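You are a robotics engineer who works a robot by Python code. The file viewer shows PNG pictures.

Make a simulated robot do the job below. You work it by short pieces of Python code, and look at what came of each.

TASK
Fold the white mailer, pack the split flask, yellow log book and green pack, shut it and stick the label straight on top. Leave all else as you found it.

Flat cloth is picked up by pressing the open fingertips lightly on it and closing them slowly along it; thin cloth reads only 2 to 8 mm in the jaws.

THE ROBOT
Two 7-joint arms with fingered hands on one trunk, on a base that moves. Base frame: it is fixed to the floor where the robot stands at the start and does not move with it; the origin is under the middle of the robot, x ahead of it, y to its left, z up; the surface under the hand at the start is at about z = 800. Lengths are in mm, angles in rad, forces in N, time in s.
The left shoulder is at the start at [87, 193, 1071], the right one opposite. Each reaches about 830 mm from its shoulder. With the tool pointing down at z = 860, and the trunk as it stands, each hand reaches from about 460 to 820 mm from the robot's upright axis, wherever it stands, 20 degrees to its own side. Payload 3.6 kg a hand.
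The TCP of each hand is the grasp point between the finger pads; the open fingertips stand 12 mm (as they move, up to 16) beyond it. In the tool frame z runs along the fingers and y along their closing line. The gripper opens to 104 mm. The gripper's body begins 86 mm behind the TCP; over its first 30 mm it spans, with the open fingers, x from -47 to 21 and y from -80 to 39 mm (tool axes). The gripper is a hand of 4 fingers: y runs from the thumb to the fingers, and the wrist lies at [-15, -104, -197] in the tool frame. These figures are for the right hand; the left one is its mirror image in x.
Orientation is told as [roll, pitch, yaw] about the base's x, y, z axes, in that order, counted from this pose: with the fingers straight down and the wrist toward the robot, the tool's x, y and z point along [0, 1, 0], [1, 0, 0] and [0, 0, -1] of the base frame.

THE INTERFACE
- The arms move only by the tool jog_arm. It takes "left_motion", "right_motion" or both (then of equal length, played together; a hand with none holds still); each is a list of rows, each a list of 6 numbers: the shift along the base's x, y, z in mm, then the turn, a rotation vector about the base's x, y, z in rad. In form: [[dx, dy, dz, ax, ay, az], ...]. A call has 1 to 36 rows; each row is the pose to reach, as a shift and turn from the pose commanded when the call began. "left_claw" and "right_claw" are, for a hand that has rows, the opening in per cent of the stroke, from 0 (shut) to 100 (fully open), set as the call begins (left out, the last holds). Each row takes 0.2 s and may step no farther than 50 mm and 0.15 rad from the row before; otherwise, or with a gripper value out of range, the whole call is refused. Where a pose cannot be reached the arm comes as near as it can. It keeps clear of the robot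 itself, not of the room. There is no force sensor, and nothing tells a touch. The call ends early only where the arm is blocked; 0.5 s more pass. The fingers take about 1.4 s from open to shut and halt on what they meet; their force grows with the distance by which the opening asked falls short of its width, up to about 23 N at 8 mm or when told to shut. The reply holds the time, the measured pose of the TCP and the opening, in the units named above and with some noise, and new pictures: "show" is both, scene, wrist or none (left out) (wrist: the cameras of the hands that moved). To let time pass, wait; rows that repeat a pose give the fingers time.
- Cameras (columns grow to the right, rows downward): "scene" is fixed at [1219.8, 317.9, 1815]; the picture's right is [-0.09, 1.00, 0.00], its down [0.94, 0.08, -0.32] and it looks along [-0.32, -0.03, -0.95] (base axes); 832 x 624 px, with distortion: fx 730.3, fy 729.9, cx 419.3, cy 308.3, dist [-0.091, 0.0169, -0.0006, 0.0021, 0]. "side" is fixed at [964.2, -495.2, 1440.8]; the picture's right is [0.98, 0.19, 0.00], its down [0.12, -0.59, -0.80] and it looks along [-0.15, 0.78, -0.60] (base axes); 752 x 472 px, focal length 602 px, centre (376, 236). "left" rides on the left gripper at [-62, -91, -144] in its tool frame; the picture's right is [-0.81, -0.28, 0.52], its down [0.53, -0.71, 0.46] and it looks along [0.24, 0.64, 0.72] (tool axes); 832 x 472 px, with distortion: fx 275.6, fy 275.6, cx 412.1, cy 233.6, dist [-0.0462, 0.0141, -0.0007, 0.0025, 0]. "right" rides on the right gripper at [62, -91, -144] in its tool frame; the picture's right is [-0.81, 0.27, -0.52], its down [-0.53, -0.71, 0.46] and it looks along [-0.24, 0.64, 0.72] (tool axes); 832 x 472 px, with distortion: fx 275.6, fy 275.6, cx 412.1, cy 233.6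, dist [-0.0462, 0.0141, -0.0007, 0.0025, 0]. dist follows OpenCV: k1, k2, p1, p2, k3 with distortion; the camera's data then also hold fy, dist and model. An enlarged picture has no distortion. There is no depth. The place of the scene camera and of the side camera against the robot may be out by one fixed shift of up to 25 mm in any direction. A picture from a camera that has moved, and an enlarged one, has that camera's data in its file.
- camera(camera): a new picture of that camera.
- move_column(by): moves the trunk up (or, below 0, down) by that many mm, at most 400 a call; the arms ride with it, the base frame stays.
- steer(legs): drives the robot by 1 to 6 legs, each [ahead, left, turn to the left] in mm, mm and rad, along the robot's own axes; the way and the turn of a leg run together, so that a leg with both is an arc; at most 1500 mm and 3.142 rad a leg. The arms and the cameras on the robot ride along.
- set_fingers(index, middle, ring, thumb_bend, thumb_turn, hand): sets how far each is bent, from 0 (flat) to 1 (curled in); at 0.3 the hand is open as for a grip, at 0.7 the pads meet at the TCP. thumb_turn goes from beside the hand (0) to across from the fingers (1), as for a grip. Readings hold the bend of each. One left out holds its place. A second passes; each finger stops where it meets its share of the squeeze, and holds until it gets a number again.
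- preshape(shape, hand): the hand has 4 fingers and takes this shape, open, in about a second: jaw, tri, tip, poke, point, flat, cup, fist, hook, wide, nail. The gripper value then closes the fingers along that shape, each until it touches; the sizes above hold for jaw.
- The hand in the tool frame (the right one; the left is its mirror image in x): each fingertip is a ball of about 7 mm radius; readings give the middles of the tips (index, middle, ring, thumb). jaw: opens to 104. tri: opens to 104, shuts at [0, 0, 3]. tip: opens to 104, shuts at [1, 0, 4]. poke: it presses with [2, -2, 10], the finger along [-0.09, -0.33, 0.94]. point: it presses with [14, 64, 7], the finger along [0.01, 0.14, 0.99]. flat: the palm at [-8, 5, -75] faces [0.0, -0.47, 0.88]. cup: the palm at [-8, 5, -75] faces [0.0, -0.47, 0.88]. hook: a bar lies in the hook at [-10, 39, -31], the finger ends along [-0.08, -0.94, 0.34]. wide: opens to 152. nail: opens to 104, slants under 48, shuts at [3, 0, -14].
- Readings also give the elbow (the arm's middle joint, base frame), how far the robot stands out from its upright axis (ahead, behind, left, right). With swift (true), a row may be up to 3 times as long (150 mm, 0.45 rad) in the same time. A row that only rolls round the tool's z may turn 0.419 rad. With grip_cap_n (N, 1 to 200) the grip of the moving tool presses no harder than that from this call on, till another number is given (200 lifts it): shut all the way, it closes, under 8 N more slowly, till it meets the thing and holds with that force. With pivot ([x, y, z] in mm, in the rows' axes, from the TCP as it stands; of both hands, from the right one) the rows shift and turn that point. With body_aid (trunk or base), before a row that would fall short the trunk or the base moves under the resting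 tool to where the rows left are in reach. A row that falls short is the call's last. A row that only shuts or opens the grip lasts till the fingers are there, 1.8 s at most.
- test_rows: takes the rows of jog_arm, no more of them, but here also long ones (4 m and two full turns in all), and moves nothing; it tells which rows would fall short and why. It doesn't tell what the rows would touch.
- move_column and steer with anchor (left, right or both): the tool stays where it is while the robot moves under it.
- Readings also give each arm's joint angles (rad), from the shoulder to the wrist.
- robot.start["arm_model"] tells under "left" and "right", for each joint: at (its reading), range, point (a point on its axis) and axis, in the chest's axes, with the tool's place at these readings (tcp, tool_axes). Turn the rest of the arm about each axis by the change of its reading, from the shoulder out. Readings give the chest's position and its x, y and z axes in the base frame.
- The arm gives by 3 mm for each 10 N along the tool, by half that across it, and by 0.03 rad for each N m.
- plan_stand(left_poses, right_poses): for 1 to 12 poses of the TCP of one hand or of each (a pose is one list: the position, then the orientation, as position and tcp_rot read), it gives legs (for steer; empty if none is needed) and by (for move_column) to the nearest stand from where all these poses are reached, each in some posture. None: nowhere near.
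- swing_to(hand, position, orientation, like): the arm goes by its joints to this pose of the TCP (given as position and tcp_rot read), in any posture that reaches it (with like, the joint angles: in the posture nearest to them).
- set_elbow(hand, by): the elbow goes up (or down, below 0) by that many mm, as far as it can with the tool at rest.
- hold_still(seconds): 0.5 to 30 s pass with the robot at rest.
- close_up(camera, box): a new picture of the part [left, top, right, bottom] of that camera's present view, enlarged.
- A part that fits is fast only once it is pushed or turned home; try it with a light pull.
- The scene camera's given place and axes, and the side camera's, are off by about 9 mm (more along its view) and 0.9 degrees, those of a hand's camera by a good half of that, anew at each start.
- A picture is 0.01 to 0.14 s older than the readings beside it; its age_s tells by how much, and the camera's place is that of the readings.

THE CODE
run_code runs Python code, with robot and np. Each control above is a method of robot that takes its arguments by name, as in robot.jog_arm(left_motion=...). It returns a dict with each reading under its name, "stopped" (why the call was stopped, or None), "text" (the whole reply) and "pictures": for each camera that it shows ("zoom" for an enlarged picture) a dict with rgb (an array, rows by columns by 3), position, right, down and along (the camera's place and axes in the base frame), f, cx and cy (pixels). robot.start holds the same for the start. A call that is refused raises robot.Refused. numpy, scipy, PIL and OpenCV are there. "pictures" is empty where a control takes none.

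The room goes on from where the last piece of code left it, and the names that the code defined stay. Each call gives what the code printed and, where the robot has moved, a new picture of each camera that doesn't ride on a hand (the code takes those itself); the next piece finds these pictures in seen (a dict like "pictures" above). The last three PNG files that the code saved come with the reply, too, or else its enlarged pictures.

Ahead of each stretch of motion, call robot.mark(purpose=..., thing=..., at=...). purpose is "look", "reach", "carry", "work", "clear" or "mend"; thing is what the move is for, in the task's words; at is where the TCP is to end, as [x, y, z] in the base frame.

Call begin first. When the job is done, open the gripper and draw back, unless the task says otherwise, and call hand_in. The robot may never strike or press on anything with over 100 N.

Request:
begin()

```text
The code runs in /workdir/runs/start0.
time: 0.0
left_position: [373.3, 399.2, 947.6]
left_tcp_rot: [0.001, 0.0, -0.001]
left_gripper_width: 103.7
left_shape: jaw
left_bend: [0.3, 0.3, 0.3, 0.3, 0.97]
left_fingertips: [[-6.6, 57.4, 2.9], [10.9, 58.7, 3.6], [29.1, 59.7, 0.4], [0.1, -58.4, 2.4]]
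left_joint angles: [0.431, 1.047, 0.878, 2.311, 1.304, -1.801, 0.314]
left_elbow: [83.2, 476.4, 930.9]
right_position: [506.0, 43.2, 995.6]
right_tcp_rot: [0.001, 0.0, -0.001]
right_gripper_width: 103.6
right_shape: jaw
right_bend: [0.3, 0.3, 0.3, 0.3, 0.97]
right_fingertips: [[5.9, 58.3, 3.3], [-10.9, 58.6, 4.0], [-27.8, 59.1, -0.6], [0.8, -58.8, 2.2]]
right_joint angles: [2.14, 0.225, -1.136, 1.874, -2.168, 1.955, -1.759]
right_elbow: [394.2, -238.1, 1073.9]
trunk travel left (down, up): [-300.0, 236.0]
robot x, y, heading: [-0.8, 2.8, 0.003]
stands out: [581.0, 284.0, 544.0, 299.0]
chest position: [69.6, 0.4, 1081.9]
chest axes: [[0.8266, 0.0, -0.5628], [0.0, 1.0, 0.0], [0.5628, 0.0, 0.8266]]
at 0 s; pictures: scene, side
```

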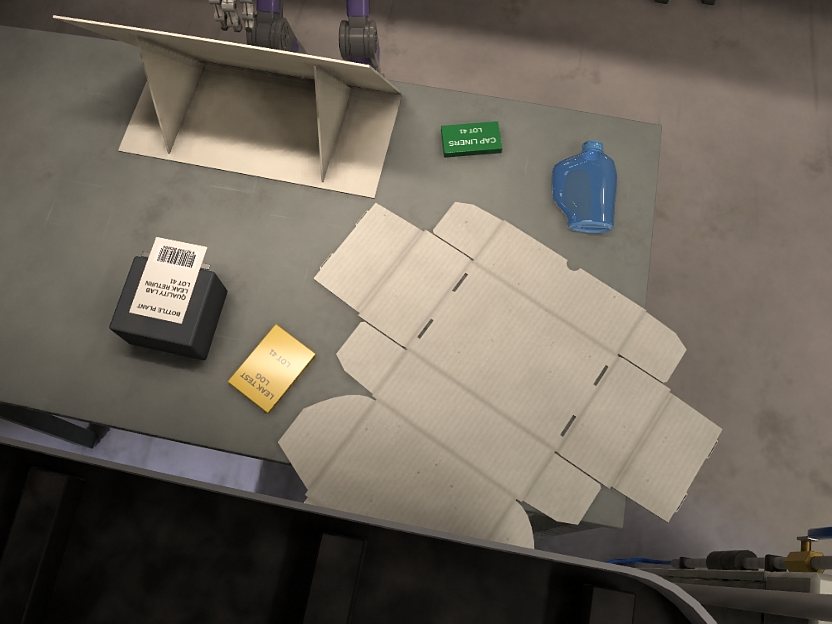

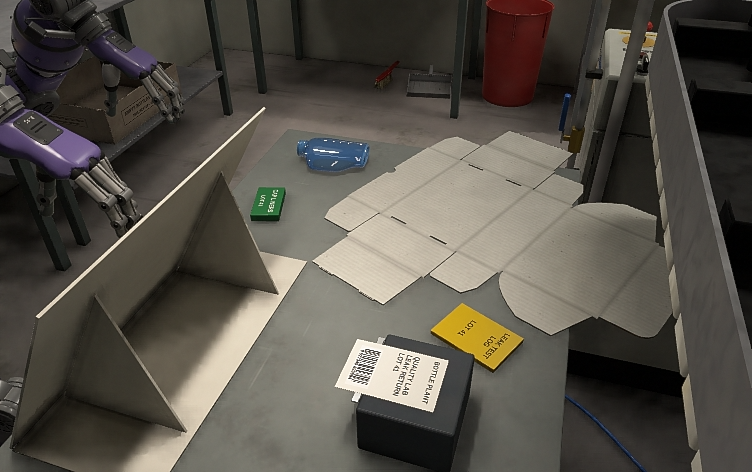

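```python
import numpy as np, cv2, json
from PIL import Image
print(robot.start.keys())
for k,v in robot.start.items():
    if k not in('pictures','text'): print(k, v)
for k,p in robot.start['pictures'].items():
    print(k, {a:(b if a!='rgb' else b.shape) for a,b in p.items()})
print([m for m in dir(robot) if not m.startswith('_')])
```

```text
dict_keys(['stopped', 'text', 'time', 'left_position', 'left_tcp_rot', 'left_gripper_width', 'left_shape', 'left_bend', 'left_fingertips', 'left_joint angles', 'left_elbow', 'right_position', 'right_tcp_rot', 'right_gripper_width', 'right_shape', 'right_bend', 'right_fingertips', 'right_joint angles', 'right_elbow', 'trunk travel left (down, up)', 'robot x, y, heading', 'stands out', 'chest position', 'chest axes', 'pictures', 'arm_model'])
stopped None
time 0.0
left_position [373.3, 399.2, 947.6]
left_tcp_rot [0.001, 0.0, -0.001]
left_gripper_width 103.7
left_shape jaw
left_bend [0.3, 0.3, 0.3, 0.3, 0.97]
left_fingertips [[-6.6, 57.4, 2.9], [10.9, 58.7, 3.6], [29.1, 59.7, 0.4], [0.1, -58.4, 2.4]]
left_joint angles [0.431, 1.047, 0.878, 2.311, 1.304, -1.801, 0.314]
left_elbow [83.2, 476.4, 930.9]
right_position [506.0, 43.2, 995.6]
right_tcp_rot [0.001, 0.0, -0.001]
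right_gripper_width 103.6
right_shape jaw
right_bend [0.3, 0.3, 0.3, 0.3, 0.97]
right_fingertips [[5.9, 58.3, 3.3], [-10.9, 58.6, 4.0], [-27.8, 59.1, -0.6], [0.8, -58.8, 2.2]]
right_joint angles [2.14, 0.225, -1.136, 1.874, -2.168, 1.955, -1.759]
right_elbow [394.2, -238.1, 1073.9]
trunk travel left (down, up) [-300.0, 236.0]
robot x, y, heading [-0.8, 2.8, 0.003]
stands out [581.0, 284.0, 544.0, 299.0]
chest position [69.6, 0.4, 1081.9]
chest axes [[0.8266, 0.0, -0.5628], [0.0, 1.0, 0.0], [0.5628, 0.0, 0.8266]]
arm_model {'left': {'at': [0.43145, 1.0472, 0.87808, 2.31151, 1.30446, -1.80135, 0.31398], 'range': [[-1.15192, 2.96706], [-0.40143, 2.56563], [-2.56563, 2.56563], [0.03491, 2.51327], [-2.86234, 2.86234], [-2.00713, 2.00713], [-3.00197, 3.00197]], 'point': [[20.0, 124.6, 0.0], [20.0, 192.6, 0.0], [39.6, 273.7, -42.5], [94.0, 474.0, -116.3], [112.0, 472.5, -21.3], [127.9, 413.7, 164.8], [179.9, 413.6, 147.1]], 'axis': [[0.0, -1.0, 0.0], [0.9083, 0.0, 0.4182], [-0.2091, -0.866, 0.4542], [0.9303, -0.3193, -0.1805], [-0.0813, 0.3005, -0.9503], [-0.1002, -0.9511, -0.2922], [-0.9469, 0.0009, 0.3217]], 'slides': [False, False, False, False, False, False, False], 'tcp': [325.2, 398.5, 60.5], 'tool_axes': [[0.0009, 1.0, -0.0002], [0.8267, -0.0006, 0.5626], [0.5626, -0.0007, -0.8267]]}, 'right': {'at': [2.13977, 0.22515, -1.13586, 1.87431, -2.16718, 1.95564, -1.75947], 'range': [[-1.15192, 2.96706], [-0.40143, 2.56563], [-2.56563, 2.56563], [0.03491, 2.51327], [-2.86234, 2.86234], [-2.00713, 2.00713], [-3.00197, 3.00197]], 'point': [[20.0, -124.6, 0.0], [20.0, -192.6, 0.0], [96.9, -213.5, 49.2], [274.6, -236.5, 177.4], [269.3, -151.1, 222.4], [210.7, 27.2, 278.4], [262.8, 27.2, 260.7]], 'axis': [[0.0, -1.0, 0.0], [0.5388, 0.0, -0.8424], [0.8212, -0.2232, 0.5252], [-0.5679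, -0.4107, 0.7133], [-0.2994, 0.9103, 0.2858], [-0.3155, 0.1882, -0.9301], [0.947, -0.0001, -0.3213]], 'slides': [False, False, False, False, False, False, False], 'tcp': [408.1, 42.2, 174.1], 'tool_axes': [[0.0003, 1.0, 0.0006], [0.8265, -0.0006, 0.5629], [0.5629, 0.0003, -0.8265]]}}
scene {'position': array([1219.8,  317.9, 1815. ]), 'right': array([-0.0854,  0.9963,  0.    ]), 'down': array([ 0.9443,  0.081 , -0.3191]), 'along': array([-0.3179, -0.0273, -0.9477]), 'f': 730.3, 'cx': 419.3, 'cy': 308.3, 'fy': 729.9, 'dist': array([-0.091 ,  0.0169, -0.0006,  0.0021,  0.    ]), 'model': 'radial', 'age_s': 0.043, 'rgb': (624, 832, 3)}
right {'position': array([ 414.9,  104.5, 1140. ]), 'right': array([ 0.2742, -0.8109,  0.517 ]), 'down': array([-0.7133, -0.532 , -0.4562]), 'along': array([ 0.6449, -0.2437, -0.7243]), 'f': 275.6, 'cx': 412.1, 'cy': 233.6, 'fy': 275.6, 'dist': array([-0.0462,  0.0141, -0.0007,  0.0025,  0.    ]), 'model': 'radial', 'age_s': 0.028, 'rgb': (472, 832, 3)}
left {'position': array([ 282. ,  336. , 1093.1]), 'right': array([-0.2753, -0.8111, -0.5161]), 'down': array([-0.7128,  0.5325, -0.4566]), 'along': array([ 0.6451,  0.2421, -0.7247]), 'f': 275.6, 'cx': 412.1, 'cy': 233.6, 'fy': 275.6, 'dist': array([-0.0462,  0.0141, -0.0007,  0.0025,  0.    ]), 'model': 'radial', 'age_s': 0.027, 'rgb': (472, 832, 3)}
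side {'position': array([ 964.2, -495.2, 1440.8]), 'right': array([0.9814, 0.1921, 0.    ]), 'down': array([ 0.1159, -0.5922, -0.7974]), 'along': array([-0.1532,  0.7825, -0.6035]), 'f': 601.8, 'cx': 376.0, 'cy': 236.0, 'age_s': 0.024, 'rgb': (472, 752, 3)}
['Refused', 'start']
at 0 s; pictures: none, as the robot has not moved
```

```python
r1=robot.close_up(camera='scene', box=[260,170,740,560])
r2=robot.close_up(camera='side', box=[290,100,700,360])
Image.fromarray(r1['pictures']['zoom']['rgb']).save('a.png')
Image.fromarray(r2['pictures']['zoom']['rgb']).save('b.png')
print({a:(b if a!='rgb' else b.shape) for a,b in r1['pictures']['zoom'].items()})
print({a:(b if a!='rgb' else b.shape) for a,b in r2['pictures']['zoom'].items()})
```

```text
{'position': array([1219.8,  317.9, 1815. ]), 'right': array([-0.0854,  0.9963,  0.    ]), 'down': array([ 0.9443,  0.081 , -0.3191]), 'along': array([-0.3179, -0.0273, -0.9477]), 'f': 1145.8, 'cx': 285.1, 'cy': 220.9, 'age_s': 0.043, 'rgb': (627, 832, 3)}
{'position': array([ 964.2, -495.2, 1440.8]), 'right': array([0.9814, 0.1921, 0.    ]), 'down': array([ 0.1159, -0.5922, -0.7974]), 'along': array([-0.1532,  0.7825, -0.6035]), 'f': 1092.5, 'cx': 160.0, 'cy': 246.9, 'age_s': 0.024, 'rgb': (472, 752, 3)}
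at 0 s; pictures: a.png, b.png
```

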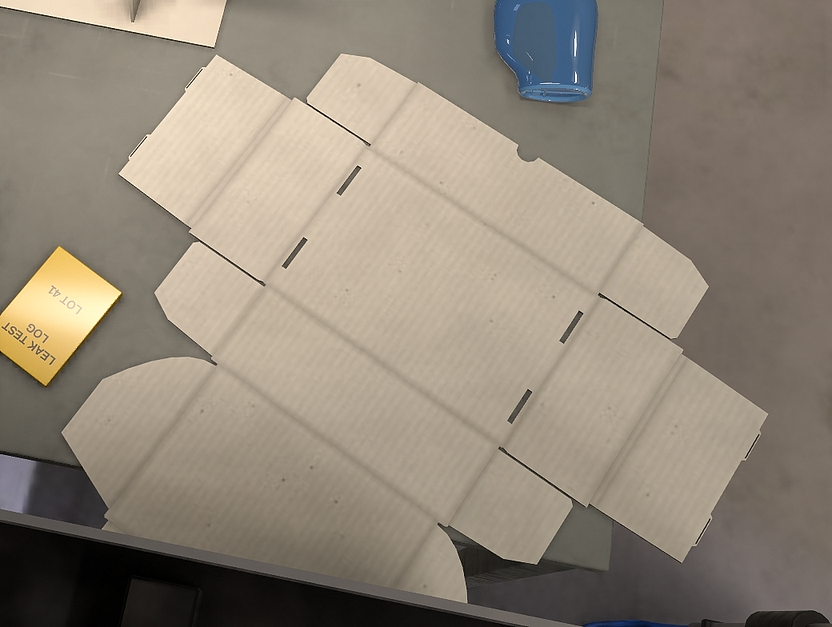

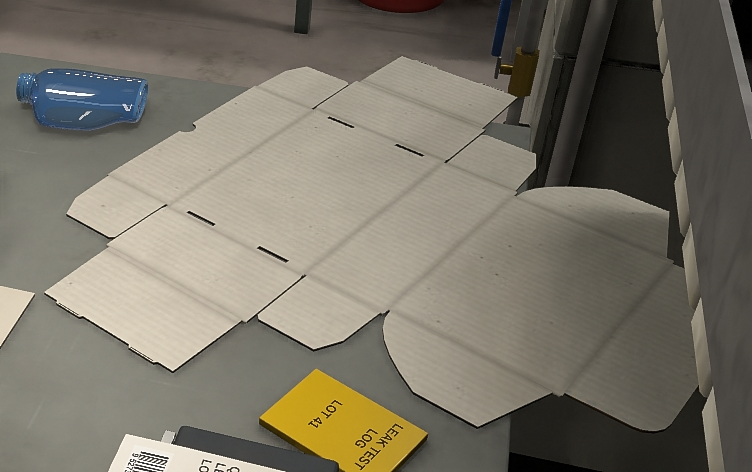

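```python
def ray(p,u,v):
    fx=p['f']; fy=p.get('fy',fx)
    if 'dist' in p and p['dist'] is not None:
        K=np.array([[fx,0,p['cx']],[0,fy,p['cy']],[0,0,1.]])
        xy=cv2.undistortPointsIter(np.array([[[u,v]]],float),K,np.array(p['dist'],float),None,None,(cv2.TERM_CRITERIA_COUNT|cv2.TERM_CRITERIA_EPS,50,1e-10))[0,0]
    else:
        xy=np.array([(u-p['cx'])/fx,(v-p['cy'])/fy])
    d=np.array(p['right'])*xy[0]+np.array(p['down'])*xy[1]+np.array(p['along'])
    return np.array(p['position'],float), d/np.linalg.norm(d)
def onz(p,u,v,z):
    o,d=ray(p,u,v); return o+d*(z-o[2])/d[2]
def proj(p,X):
    X=np.atleast_2d(np.array(X,float))-np.array(p['position'])
    x=X@np.array(p['right']);y=X@np.array(p['down']);z=X@np.array(p['along'])
    x=x/z;y=y/z
    if 'dist' in p and p['dist'] is not None:
        k1,k2,p1,p2,k3=p['dist']; r2=x*x+y*y
        rad=1+k1*r2+k2*r2**2+k3*r2**3
        x,y=x*rad+2*p1*x*y+p2*(r2+2*x*x), y*rad+p1*(r2+2*y*y)+2*p2*x*y
    return np.stack([p['f']*x+p['cx'],p.get('fy',p['f'])*y+p['cy']],1)
def tri(obs):
    A=np.zeros((3,3));b=np.zeros(3);R=[]
    for p,u,v in obs:
        o,d=ray(p,u,v);M=np.eye(3)-np.outer(d,d);A+=M;b+=M@o;R.append((o,d))
    X=np.linalg.solve(A,b)
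    return X,[float(np.linalg.norm(np.cross(X-o,d))) for o,d in R]
def sv(p,name): Image.fromarray(p['rgb'] if isinstance(p,dict) else p).save(name)
np.set_printoptions(precision=1,suppress=True,linewidth=160)
P0=robot.start['pictures']
sv(P0['left'],'a.png'); sv(P0['right'],'b.png')
zs=r1['pictures']['zoom']; zd=r2['pictures']['zoom']
pairs={'slot1a':((359,167),(189,212)),'corner_fl':((369,146),(167,206)),'corner_bl':((264,285),(304,276)),'corner_fr':((599,295),(314,108)),'corner_br':((499,448),(447,162)),
 'inL_f':((217,55),(44,294)),'inL_b':((119,174),(174,371)),'inR_f':((768,414),(403,57)),'inR_b':((683,562),(517,96)),'dust':((62,432),(478,426))}
for k,(a,b) in pairs.items():
    print(k,*tri([(zs,*a),(zd,*b)]), onz(zs,*a,803), onz(zd,*b,803))
```

```text
slot1a [829.  353.2 831.5] [2.7327403884356536, 2.73274038843576] [820.7 353.9 803. ] [819.8 394.7 803. ]
corner_fl [806.3 361.2 829.8] [3.1108549580549045, 3.1108549580552087] [798.5 362.  803. ] [796.  400.8 803. ]
corner_bl [947.4 276.6 830.6] [3.6525086922025927, 3.652508692202505] [943.6 274.8 803. ] [943.  313.4 803. ]
corner_fr [931.9 573.1 833.2] [3.66315066873673, 3.6631506687366913] [926.9 580.1 803. ] [926.6 628.8 803. ]
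corner_br [1074.3  488.3  833.9] [3.1878651134069638, 3.1878651134069926] [1073.   492.8  803. ] [1076.8  540.   803. ]
inL_f [724.8 210.4 828.3] [2.7166470703574013, 2.7166470703576264] [715.1 207.6 803. ] [711.8 241.3 803. ]
inL_b [854.8 133.9 831.3] [2.574889268665962, 2.5748892686659928] [847.1 128.4 803. ] [847.1 164.3 803. ]
inR_f [1025.8  717.3  832.5] [2.972673161399699, 2.9726731613999036] [1023.   728.4  803. ] [1025.9  778.2  803. ]
inR_b [1153.7  641.1  835.1] [3.793305611667433, 3.7933056116674706] [1155.3  650.6  803. ] [1160.   703.3  803. ]
dust [1092.6  117.4  833.1] [3.150830134396984, 3.1508301343972023] [1091.8  110.4  803. ] [1095.8  148.8  803. ]
at 0 s; pictures: a.png, b.png
```

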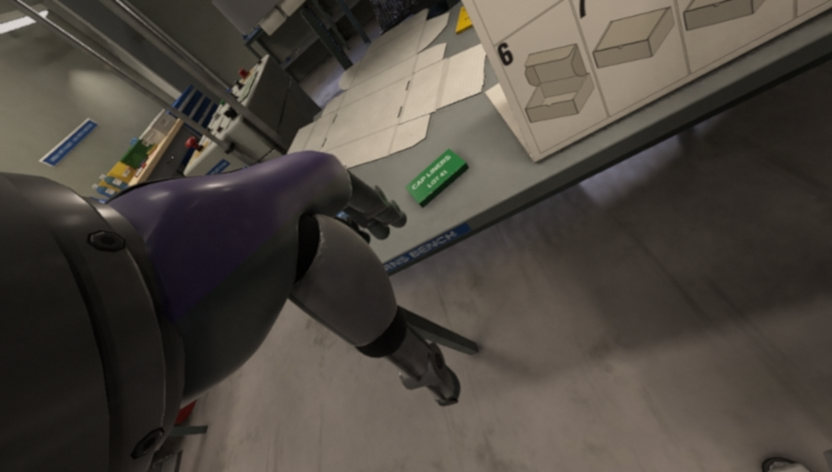

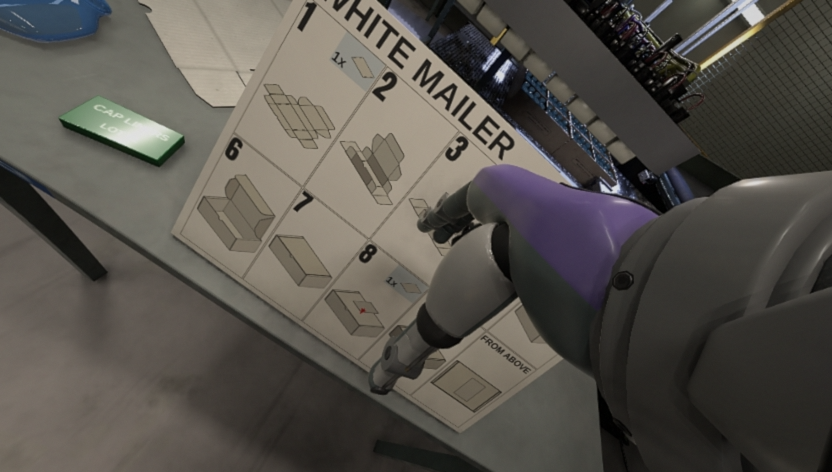

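```python
a=robot.close_up(camera='right', box=[240,0,480,220])['pictures']['zoom']
b=robot.close_up(camera='right', box=[170,130,450,380])['pictures']['zoom']
c=robot.close_up(camera='right', box=[370,270,570,440])['pictures']['zoom']
sv(a,'a.png');sv(b,'b.png');sv(c,'c.png')
```

```text
at 0 s; pictures: a.png, b.png, c.png
```

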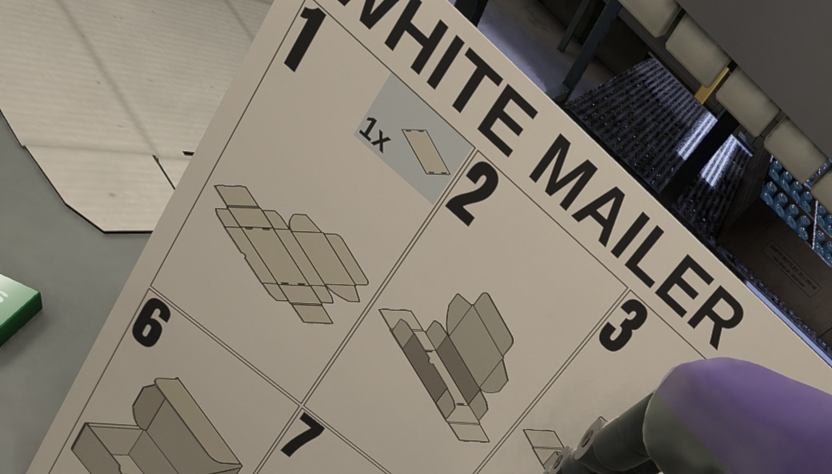

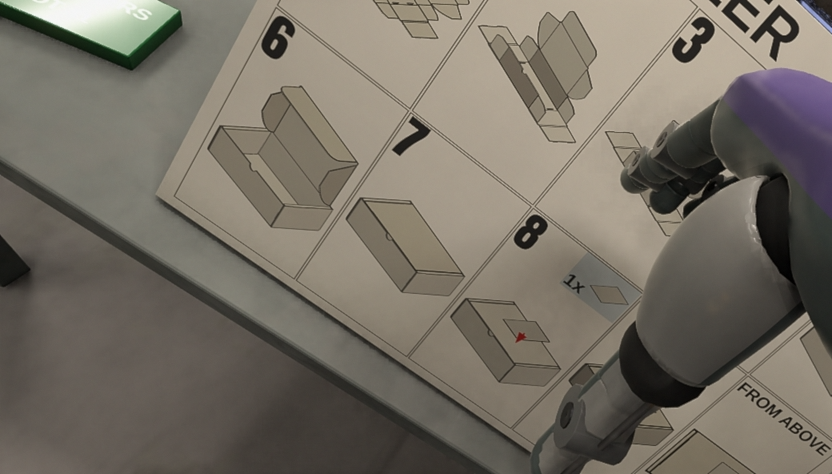

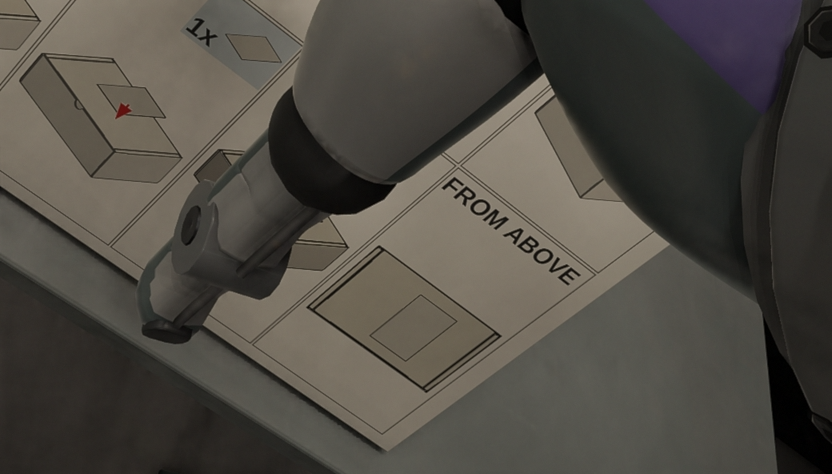

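```python
a=robot.close_up(camera='left', box=[480,0,832,170])['pictures']['zoom']
b=robot.close_up(camera='left', box=[280,0,560,260])['pictures']['zoom']
sv(a,'a.png');sv(b,'b.png')
```

```text
at 0 s; pictures: a.png, b.png
```

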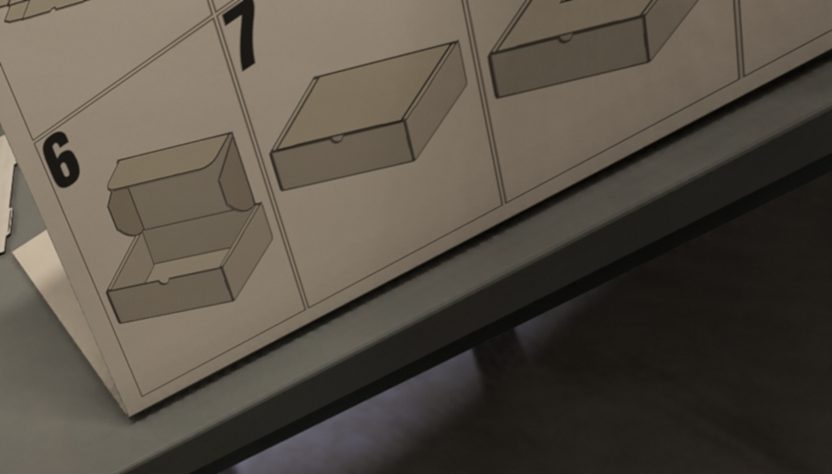

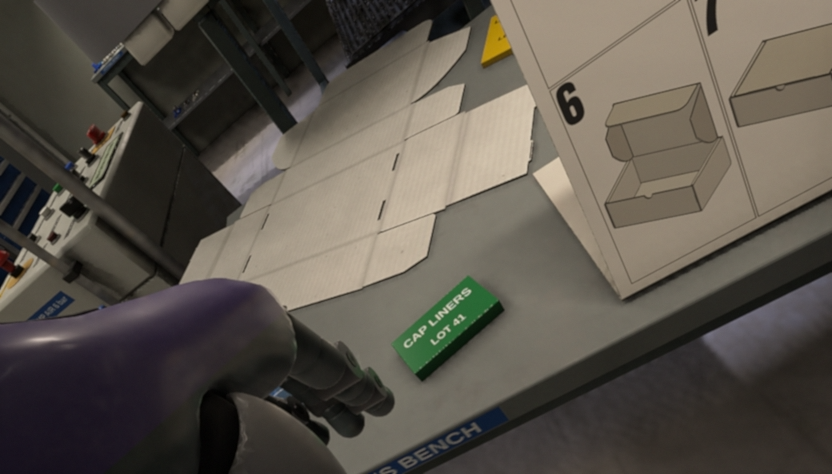

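```python
Z={}
def cu(cam,box,name=None,key=None):
    p=robot.close_up(camera=cam, box=box)['pictures']['zoom']
    if name: sv(p,name)
    if key: Z[key]=p
    return p
cu('scene',[300,190,520,355],'a.png','s1')
cu('scene',[530,290,750,540],'b.png','s2')
cu('scene',[265,320,525,540],'c.png','s3')
```

```text
at 0 s; pictures: a.png, b.png, c.png
```

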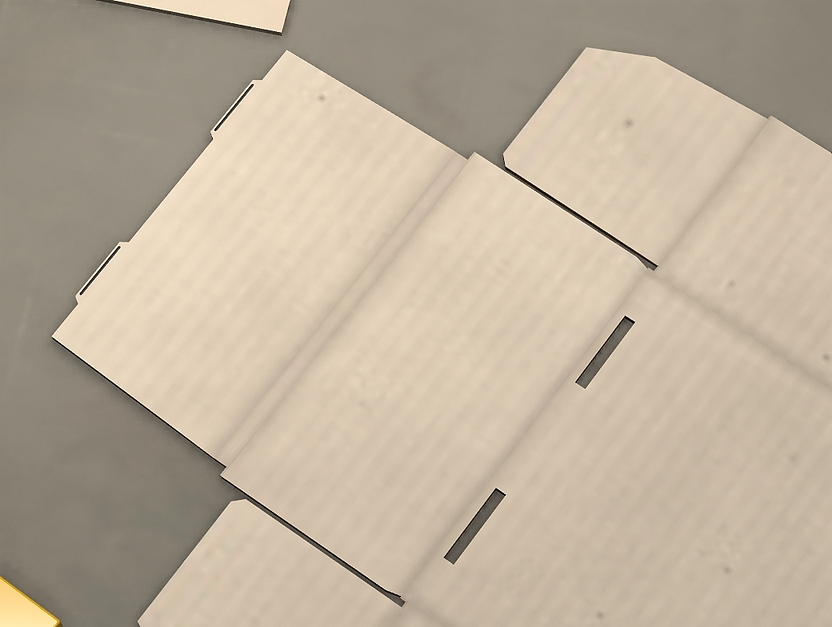

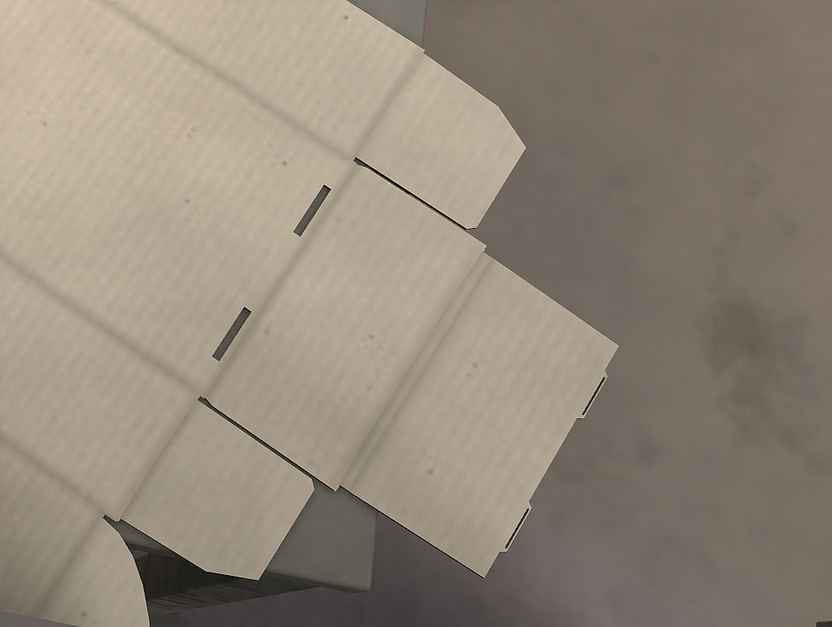

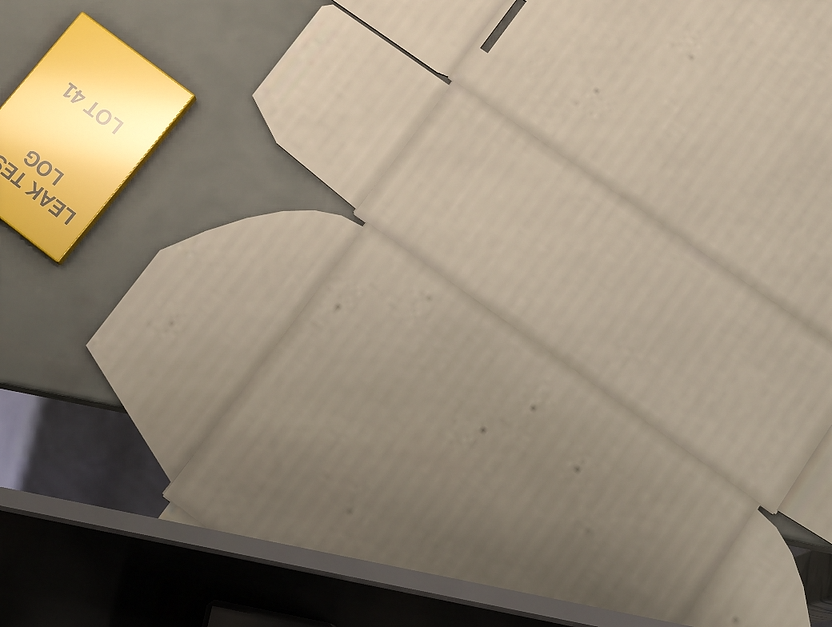

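```python
cu('side',[300,180,520,320],'a.png','d1')
cu('side',[400,115,620,255],'b.png','d2')
cu('side',[480,190,720,350],'c.png','d3')
```

```text
at 0 s; pictures: a.png, b.png, c.png
```

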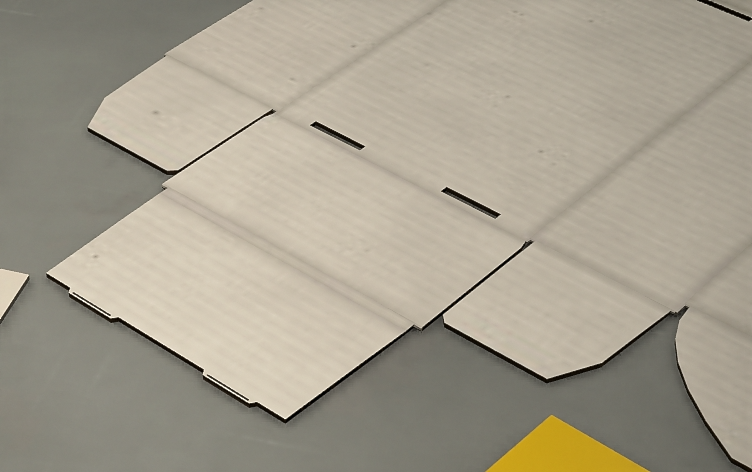

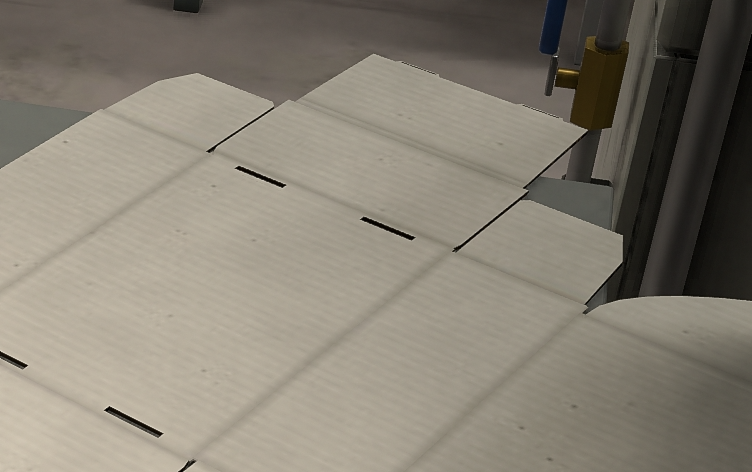

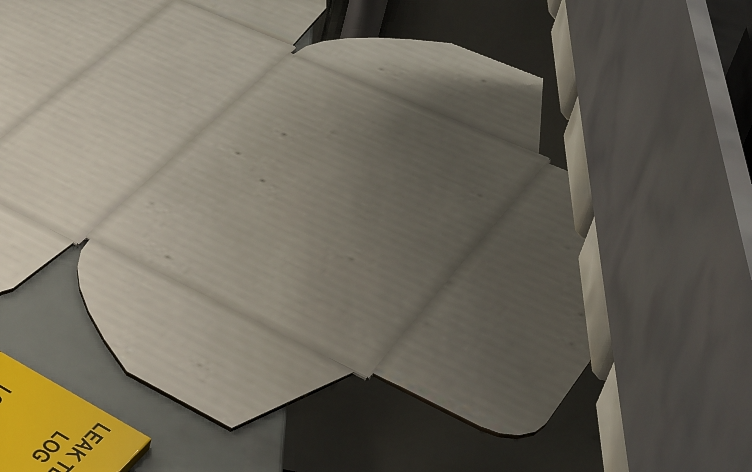

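```python
cu('left',[330,10,520,170],'a.png','l1')
cu('right',[0,0,280,180],'b.png','r1')
cu('side',[40,20,300,260],'c.png','d4')
```

```text
at 0 s; pictures: a.png, b.png, c.png
```

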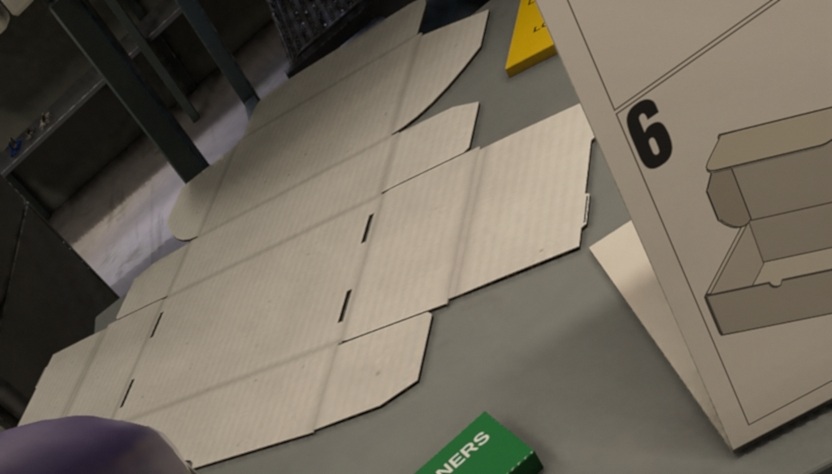

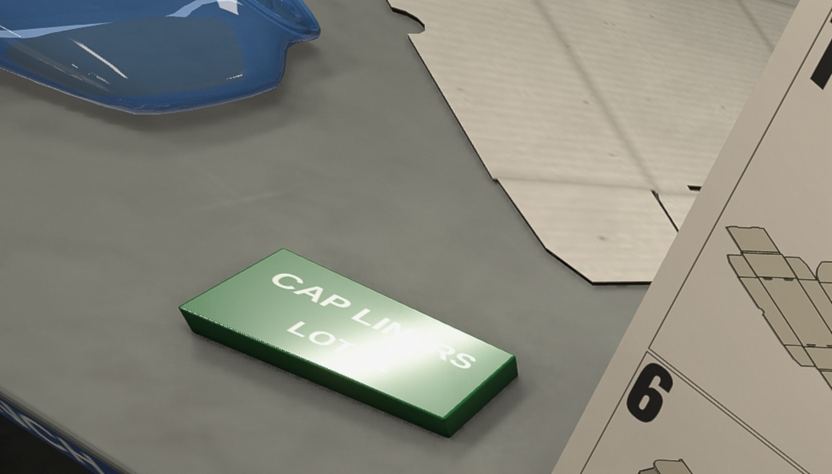

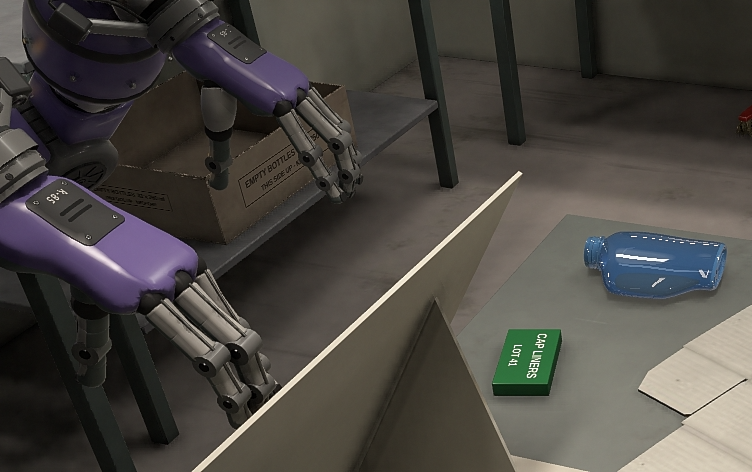

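```python
cu('scene',[425,100,675,250],'a.png','s4')
cu('side',[230,110,390,235],'b.png','d5')
cu('side',[310,290,540,470],'c.png','d6')
```

```text
at 0 s; pictures: a.png, b.png, c.png
```

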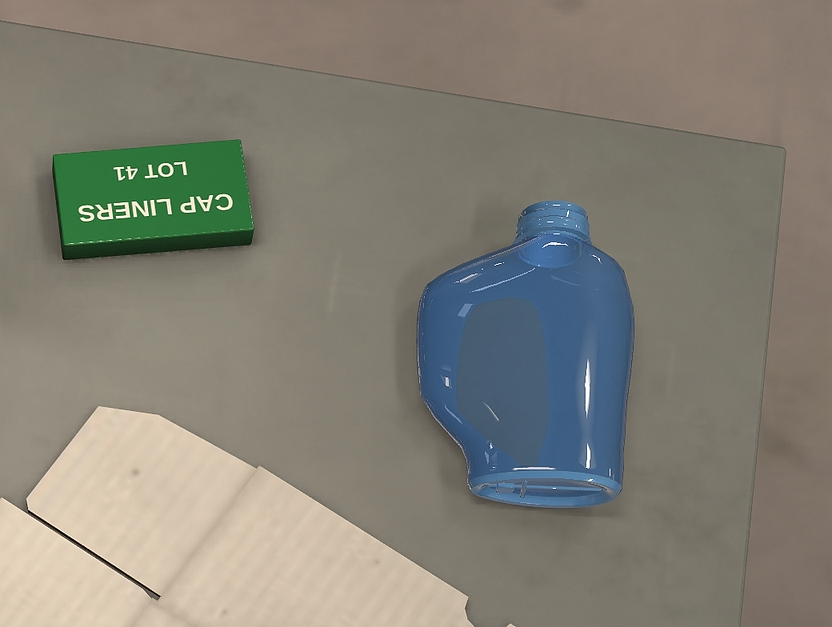

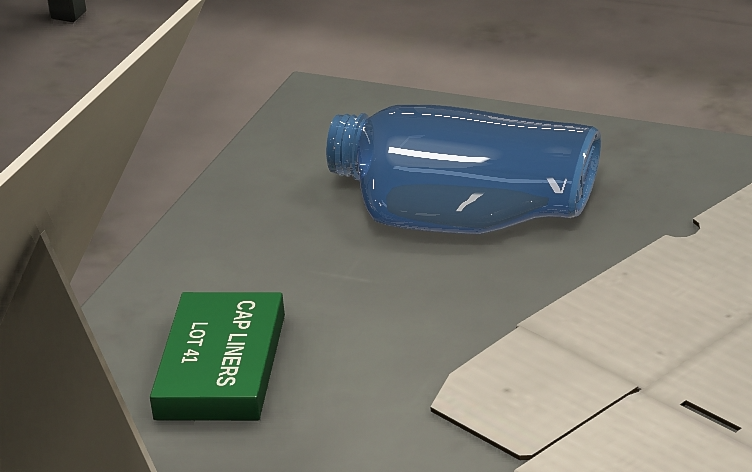

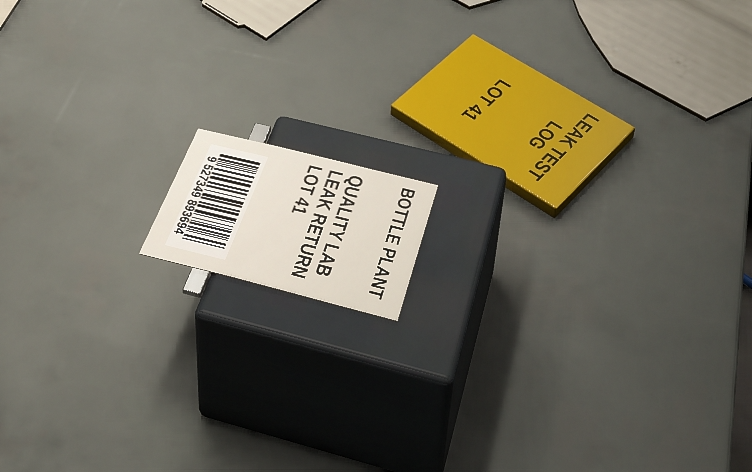

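```python
from scipy.spatial.transform import Rotation as Rot
from scipy.optimize import least_squares
for k in Z: Z[k]['cam']={'s':'scene','d':'side','l':'left','r':'right'}[k[0]]
OBS={
'inRf':[('s1',287,51),('d1',47,274),('l1',580,246)],
'inRb':[('s1',53,337),('d1',286,418)],
'eRf1':[('s1',586,47),('d1',88,128),('l1',419,380),('r1',593,283),('s4',99,407)],
'eRf2':[('s1',655,57),('d1',105,97),('l1',383,404),('r1',546,247)],
'fwR':[('s1',770,116),('d1',165,55),('r1',493,180),('l1',314,433)],
'owRf':[('s1',474,152),('d1',162,186),('l1',448,304)],
'owRb':[('s1',221,474),('d1',421,328)],
'slRf':[('s1',605,352.5),('d1',338,135),('l1',345,306)],
'slRb':[('s1',475,526),('d1',471,202),('l1',367,228)],
'eRb1':[('s3',253,95),('d1',547,378),('l1',478,102)],
'eRb2':[('s3',277,142),('d1',602,362)],
'inLf':[('s2',619,346),('d2',374,54)],
'inLb':[('s2',484,577),('d2',587,131)],
'eLf1':[('s2',526,147),('d2',196,73)],
'eLf2':[('s2',498,106),('d2',158,81)],
'slLf':[('s2',312,211),('d2',260,177),('l1',127,393)],
'slLb':[('s2',232,334),('d2',388,228),('l1',156,325)],
'eLb1':[('s2',259,579),('d2',623,236)],
'eLb2':[('s2',207,572),('d2',623,263)],
'owLf':[('s2',486,245),('d2',289,100)],
'owLb':[('s2',337,490),('d2',528,192)],
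'dR1':[('s3',87,345),('d3',232,427),('l1',488,10)],
'dR2':[('s3',160,250),('d3',128,372),('l1',482,45)],
'sp1':[('s3',483,430),('d3',262,180)],
'sp2':[('s3',577,469),('d3',284,134)],
'gNL':[('s4',241,140),('d5',182,293),('r1',179,308)],
'gFL':[('s4',254,229),('d5',283,293),('r1',283,249)],
'gFR':[('s4',62,245),('d5',262,397),('r1',516,355),('l1',486,412)],
'gNR':[('s4',53,155),('d5',150,398),('r1',445,419)],
'y1':[('s3',83,13),('d6',391,105)],
'y2':[('s3',195,96),('d6',473,35)],
'y3':[('s3',59,261),('d6',635,127)],
}
flat=[k for k in OBS if k[0] not in 'gy']
cams=['scene','side','left','right']
CORR={c:np.zeros(6) for c in cams}
def corr(p,c=None,C=None):
    C=C or CORR; c=c or p['cam']; v=C[c]; R=Rot.from_rotvec(v[3:]).as_matrix()
    q=dict(p)
    if c in('scene','side'):
        q['position']=np.array(p['position'])+v[:3]
        for a in('right','down','along'): q[a]=R@np.array(p[a])
    else:
        B=np.stack([p['right'],p['down'],p['along']],1)
        q['position']=np.array(p['position'])+B@v[:3]
        B2=B@R
        q['right'],q['down'],q['along']=B2.T
    return q
names=list(OBS)
X0=np.array([tri([(Z[k],u,v) for k,u,v in OBS[n][:2]])[0] for n in names])
KNOWN=[('d4',218,180,[373.3-58.4,399.2,947.6-2.4],4),('d4',90,375,[506-58.8,44,995.6-2.2],4)]
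def res(x):
    C={c:x[6*i:6*i+6] for i,c in enumerate(cams)}; sh=x[24:27]; zb=x[27]; X=x[28:].reshape(-1,3); r=[]
    ZZ={k:corr(Z[k],C=C) for k in Z}
    for n,P in zip(names,X):
        for k,u,v in OBS[n]: r+=list((proj(ZZ[k],P)[0]-[u,v])/1.2)
        if n in flat: r.append((P[2]-zb)/1.0)
    for k,u,v,P,s in KNOWN: r+=list((proj(ZZ[k],P)[0]-[u,v])/s)
    for c in cams[:2]: r+=list((C[c][:3]-sh)/6)+list(C[c][3:]/0.01)
    for c in cams[2:]: r+=list(C[c][:3]/3)+list(C[c][3:]/0.006)
    r+=list(sh/12)
    return np.array(r)
s=least_squares(res,np.r_[np.zeros(27),815,X0.ravel()],x_scale='jac')
x=s.x; print(s.cost, 'shift',x[24:27],'zb',x[27])
cov=np.linalg.inv(s.jac.T@s.jac); print('sd zb',np.sqrt(cov[27,27]), np.sqrt(np.diag(cov)[28:31]))
for i,c in enumerate(cams): CORR[c]=x[6*i:6*i+6]; print(c,CORR[c][:3],np.degrees(CORR[c][3:]))
PT=dict(zip(names,x[28:].reshape(-1,3)))
for n in names: print(n,PT[n],[np.round(proj(corr(Z[k]),PT[n])[0]-[u,v],1).tolist() for k,u,v in OBS[n]])
for k,u,v,P,_ in KNOWN: print(proj(corr(Z[k]),P),u,v)
```

```text
28.060833181308197 shift [  0.6  11.5 -21.7] zb 802.5481734266782
sd zb 2.557908777326928 [3.  2.3 2.5]
scene [  0.5  14.9 -24.1] [ 0.   0.1 -0.2]
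side [  0.7  10.9 -24.6] [-0.1  0.2 -0.3]
left [-2.4 -1.7  5.4] [-0.3  0.2 -0. ]
right [ 1.3  0.2 -5. ] [ 0.5 -0.3  0.1]
inRf [724.  226.8 802.2] [[-0.8, -0.3], [0.4, -0.6], [-0.3, 0.7]]
inRb [853.1 149.7 802.5] [[0.0, -0.2], [0.3, 0.1]]
eRf1 [712.8 346.  802.2] [[-0.1, 0.5], [0.1, -0.2], [0.1, 0.4], [-0.3, -0.7], [-0.8, -0.5]]
eRf2 [715.  373.5 803. ] [[-0.5, -0.4], [0.1, 0.5], [-1.7, 0.8], [0.4, 0.4]]
fwR [736.7 420.7 801.9] [[0.2, -0.0], [-0.1, 0.1], [-0.1, -0.8], [0.9, -0.5]]
owRf [761.9 304.9 801.9] [[-0.3, -0.0], [0.2, -0.8], [0.3, 0.1]]
owRb [903.1 220.  802.3] [[-0.2, 0.3], [-0.3, -0.4]]
slRf [842.3 361.9 802.8] [[0.5, -0.1], [0.2, 0.3], [0.6, -0.3]]
slRb [915.9 317.6 803. ] [[0.3, 0.1], [0.0, 0.1], [0.7, -0.0]]
eRb1 [962.8 195.9 802.7] [[0.3, 0.0], [0.2, -0.1], [0.6, 0.0]]
eRb2 [986.  210.6 803. ] [[0.1, 0.4], [-0.4, 0.2]]
inLf [1027.6  735.6  802.7] [[-0.0, 0.3], [-0.4, 0.0]]
inLb [1156.7  657.6  802.3] [[-0.0, -0.2], [0.2, -0.2]]
eLf1 [916.7 688.7 802.7] [[0.1, -0.2], [0.2, 0.3]]
eLf2 [893.6 673.4 802.8] [[0.1, 0.2], [-0.2, 0.3]]
slLf [964.3 566.2 802.8] [[0.1, -0.4], [0.5, -0.0], [0.5, 0.3]]
slLb [1038.2  522.2  802.8] [[0.3, 0.1], [-0.1, 0.2], [0.3, -0.2]]
eLb1 [1167.8  538.3  802.5] [[-0.2, 0.5], [-0.5, -0.2]]
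eLb2 [1166.1  510.7  802. ] [[-0.2, -0.2], [0.2, -0.5]]
owLf [976.3 664.  802.6] [[-0.0, 0.2], [-0.3, -0.1]]
owLb [1118.   579.8  801.7] [[-0.5, 0.3], [-0.2, -1.0]]
dR1 [1092.4  131.2  802.6] [[0.5, 0.0], [-0.0, 0.3], [0.1, -0.5]]
dR2 [1044.1  159.5  802.6] [[-0.8, 0.2], [-0.5, 0.1], [-1.3, 0.4]]
sp1 [1116.6  323.7  803. ] [[0.4, -0.6], [0.6, 0.7]]
sp2 [1131.   369.2  803. ] [[0.3, -0.3], [0.3, 0.6]]
gNL [572.5 403.7 812.8] [[-0.6, -0.7], [1.3, 0.1], [-0.3, 0.3]]
gFL [620.8 412.2 813.1] [[-0.0, 0.3], [-0.4, -0.0], [0.0, -0.1]]
gFR [637.2 324.6 813.1] [[2.2, 1.8], [-3.0, 0.5], [0.8, -0.0], [-0.6, -1.4]]
gNR [588.2 315.7 813. ] [[-0.4, -0.4], [1.1, -0.4], [-0.3, 0.7]]
y1 [928.  106.  806.6] [[0.2, -0.6], [0.6, 0.3]]
y2 [966.5 167.7 806.6] [[0.1, -0.2], [0.2, 0.1]]
y3 [1054.2  112.7  807.6] [[-0.1, 0.2], [-0.2, -0.1]]
[[219.3 181.4]] 218 180
[[ 92.4 371.4]] 90 375
at 0 s; pictures: none, as the robot has not moved
```

```python
def tc(obs): return tri([(corr(Z[k]),u,v) for k,u,v in obs])
def oz(k,u,v,z): return onz(corr(Z[k]),u,v,z)
O=(PT['slRf']+PT['slRb']+PT['slLf']+PT['slLb'])/4
ev=(PT['inLf']+PT['inLb']-PT['inRf']-PT['inRb']); ev[2]=0; ev/=np.linalg.norm(ev)
eu=np.array([ev[1],-ev[0],0]); print(O,eu,ev,np.degrees(np.arctan2(eu[1],eu[0])))
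for n in names: d=PT[n]-O; print(n,round(d@eu,1),round(d@ev,1),round(PT[n][2],1))
def topview(p,cen,ex,ey,z,W,H,s):
    # image: up = ex, left = ey
    jj,ii=np.meshgrid(np.arange(W),np.arange(H))
    X=np.array([cen[0],cen[1],z])+((H/2-ii)/s)[...,None]*ex+((W/2-jj)/s)[...,None]*ey
    uv=proj(p,X.reshape(-1,3)).reshape(H,W,2).astype(np.float32)
    return cv2.remap(p['rgb'],uv[...,0],uv[...,1],cv2.INTER_CUBIC)
def grid(im,s,step=50,c0=(0,0)):
    H,W=im.shape[:2]; im=im.copy(); ov=im.copy()
    for t in range(-2000,2001,step):
        j=int(round(W/2-(t-c0[1])*s)); i=int(round(H/2-(t-c0[0])*s))
        if 0<=j<W: cv2.line(ov,(j,0),(j,H),(255,0,0),1); cv2.putText(im,str(t),(j+2,12),0,0.4,(255,255,0),1);cv2.putText(ov,str(t),(j+2,12),0,0.4,(255,255,0),1)
        if 0<=i<H: cv2.line(ov,(0,i),(W,i),(255,0,0),1); cv2.putText(im,str(t),(2,i-2),0,0.4,(255,255,0),1);cv2.putText(ov,str(t),(2,i-2),0,0.4,(255,255,0),1)
    return cv2.addWeighted(im,0.7,ov,0.3,0)
zs['cam']='scene'; zd['cam']='side'
sv(grid(topview(corr(zd),O+eu*100,eu,ev,802.5,1100,1000,1.6),1.6,c0=(100,0)),'a.png')
sv(grid(topview(corr(zs),O+eu*100,eu,ev,802.5,1100,1000,1.6),1.6,c0=(100,0)),'b.png')
sv(grid(topview(corr(P0['scene'],'scene'),[850,200],np.array([1.,0,0]),np.array([0,1.,0]),800,1200,900,0.9),0.9,100,c0=(850,200)),'c.png')
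```

```text
[940.2 442.  802.9] [ 0.9 -0.5  0. ] [0.5 0.9 0. ] -30.845762351826114
inRf -75.3 -295.6 802.2
inRb 75.1 -295.6 802.5
eRf1 -146.0 -199.0 802.2
eRf2 -158.2 -174.3 803.0
fwR -163.7 -122.6 801.9
owRf -82.8 -209.1 801.9
owRb 82.0 -209.6 802.3
slRf -43.0 -118.9 802.8
slRb 43.0 -119.2 803.0
eRb1 145.5 -199.7 802.7
eRb2 158.0 -175.2 803.0
inLf -75.5 296.9 802.7
inLb 75.3 296.1 802.3
eLf1 -146.7 199.7 802.7
eLf2 -158.7 174.7 802.8
slLf -43.0 119.0 802.8
slLb 43.0 119.1 802.8
eLb1 146.0 199.4 802.5
eLb2 158.7 174.9 802.0
owLf -82.8 209.1 802.6
owLb 82.0 209.5 801.7
dR1 290.0 -188.8 802.6
dR2 234.0 -189.3 802.6
sp1 212.1 -11.1 803.0
sp2 201.2 35.4 803.0
gNL -296.0 -221.4 812.8
gFL -259.0 -189.3 813.1
gFR -199.9 -256.1 813.1
gNR -237.4 -288.9 813.0
y1 161.8 -294.7 806.6
y2 163.2 -222.0 806.6
y3 266.7 -224.2 807.6
at 0 s; pictures: a.png, b.png, c.png
```

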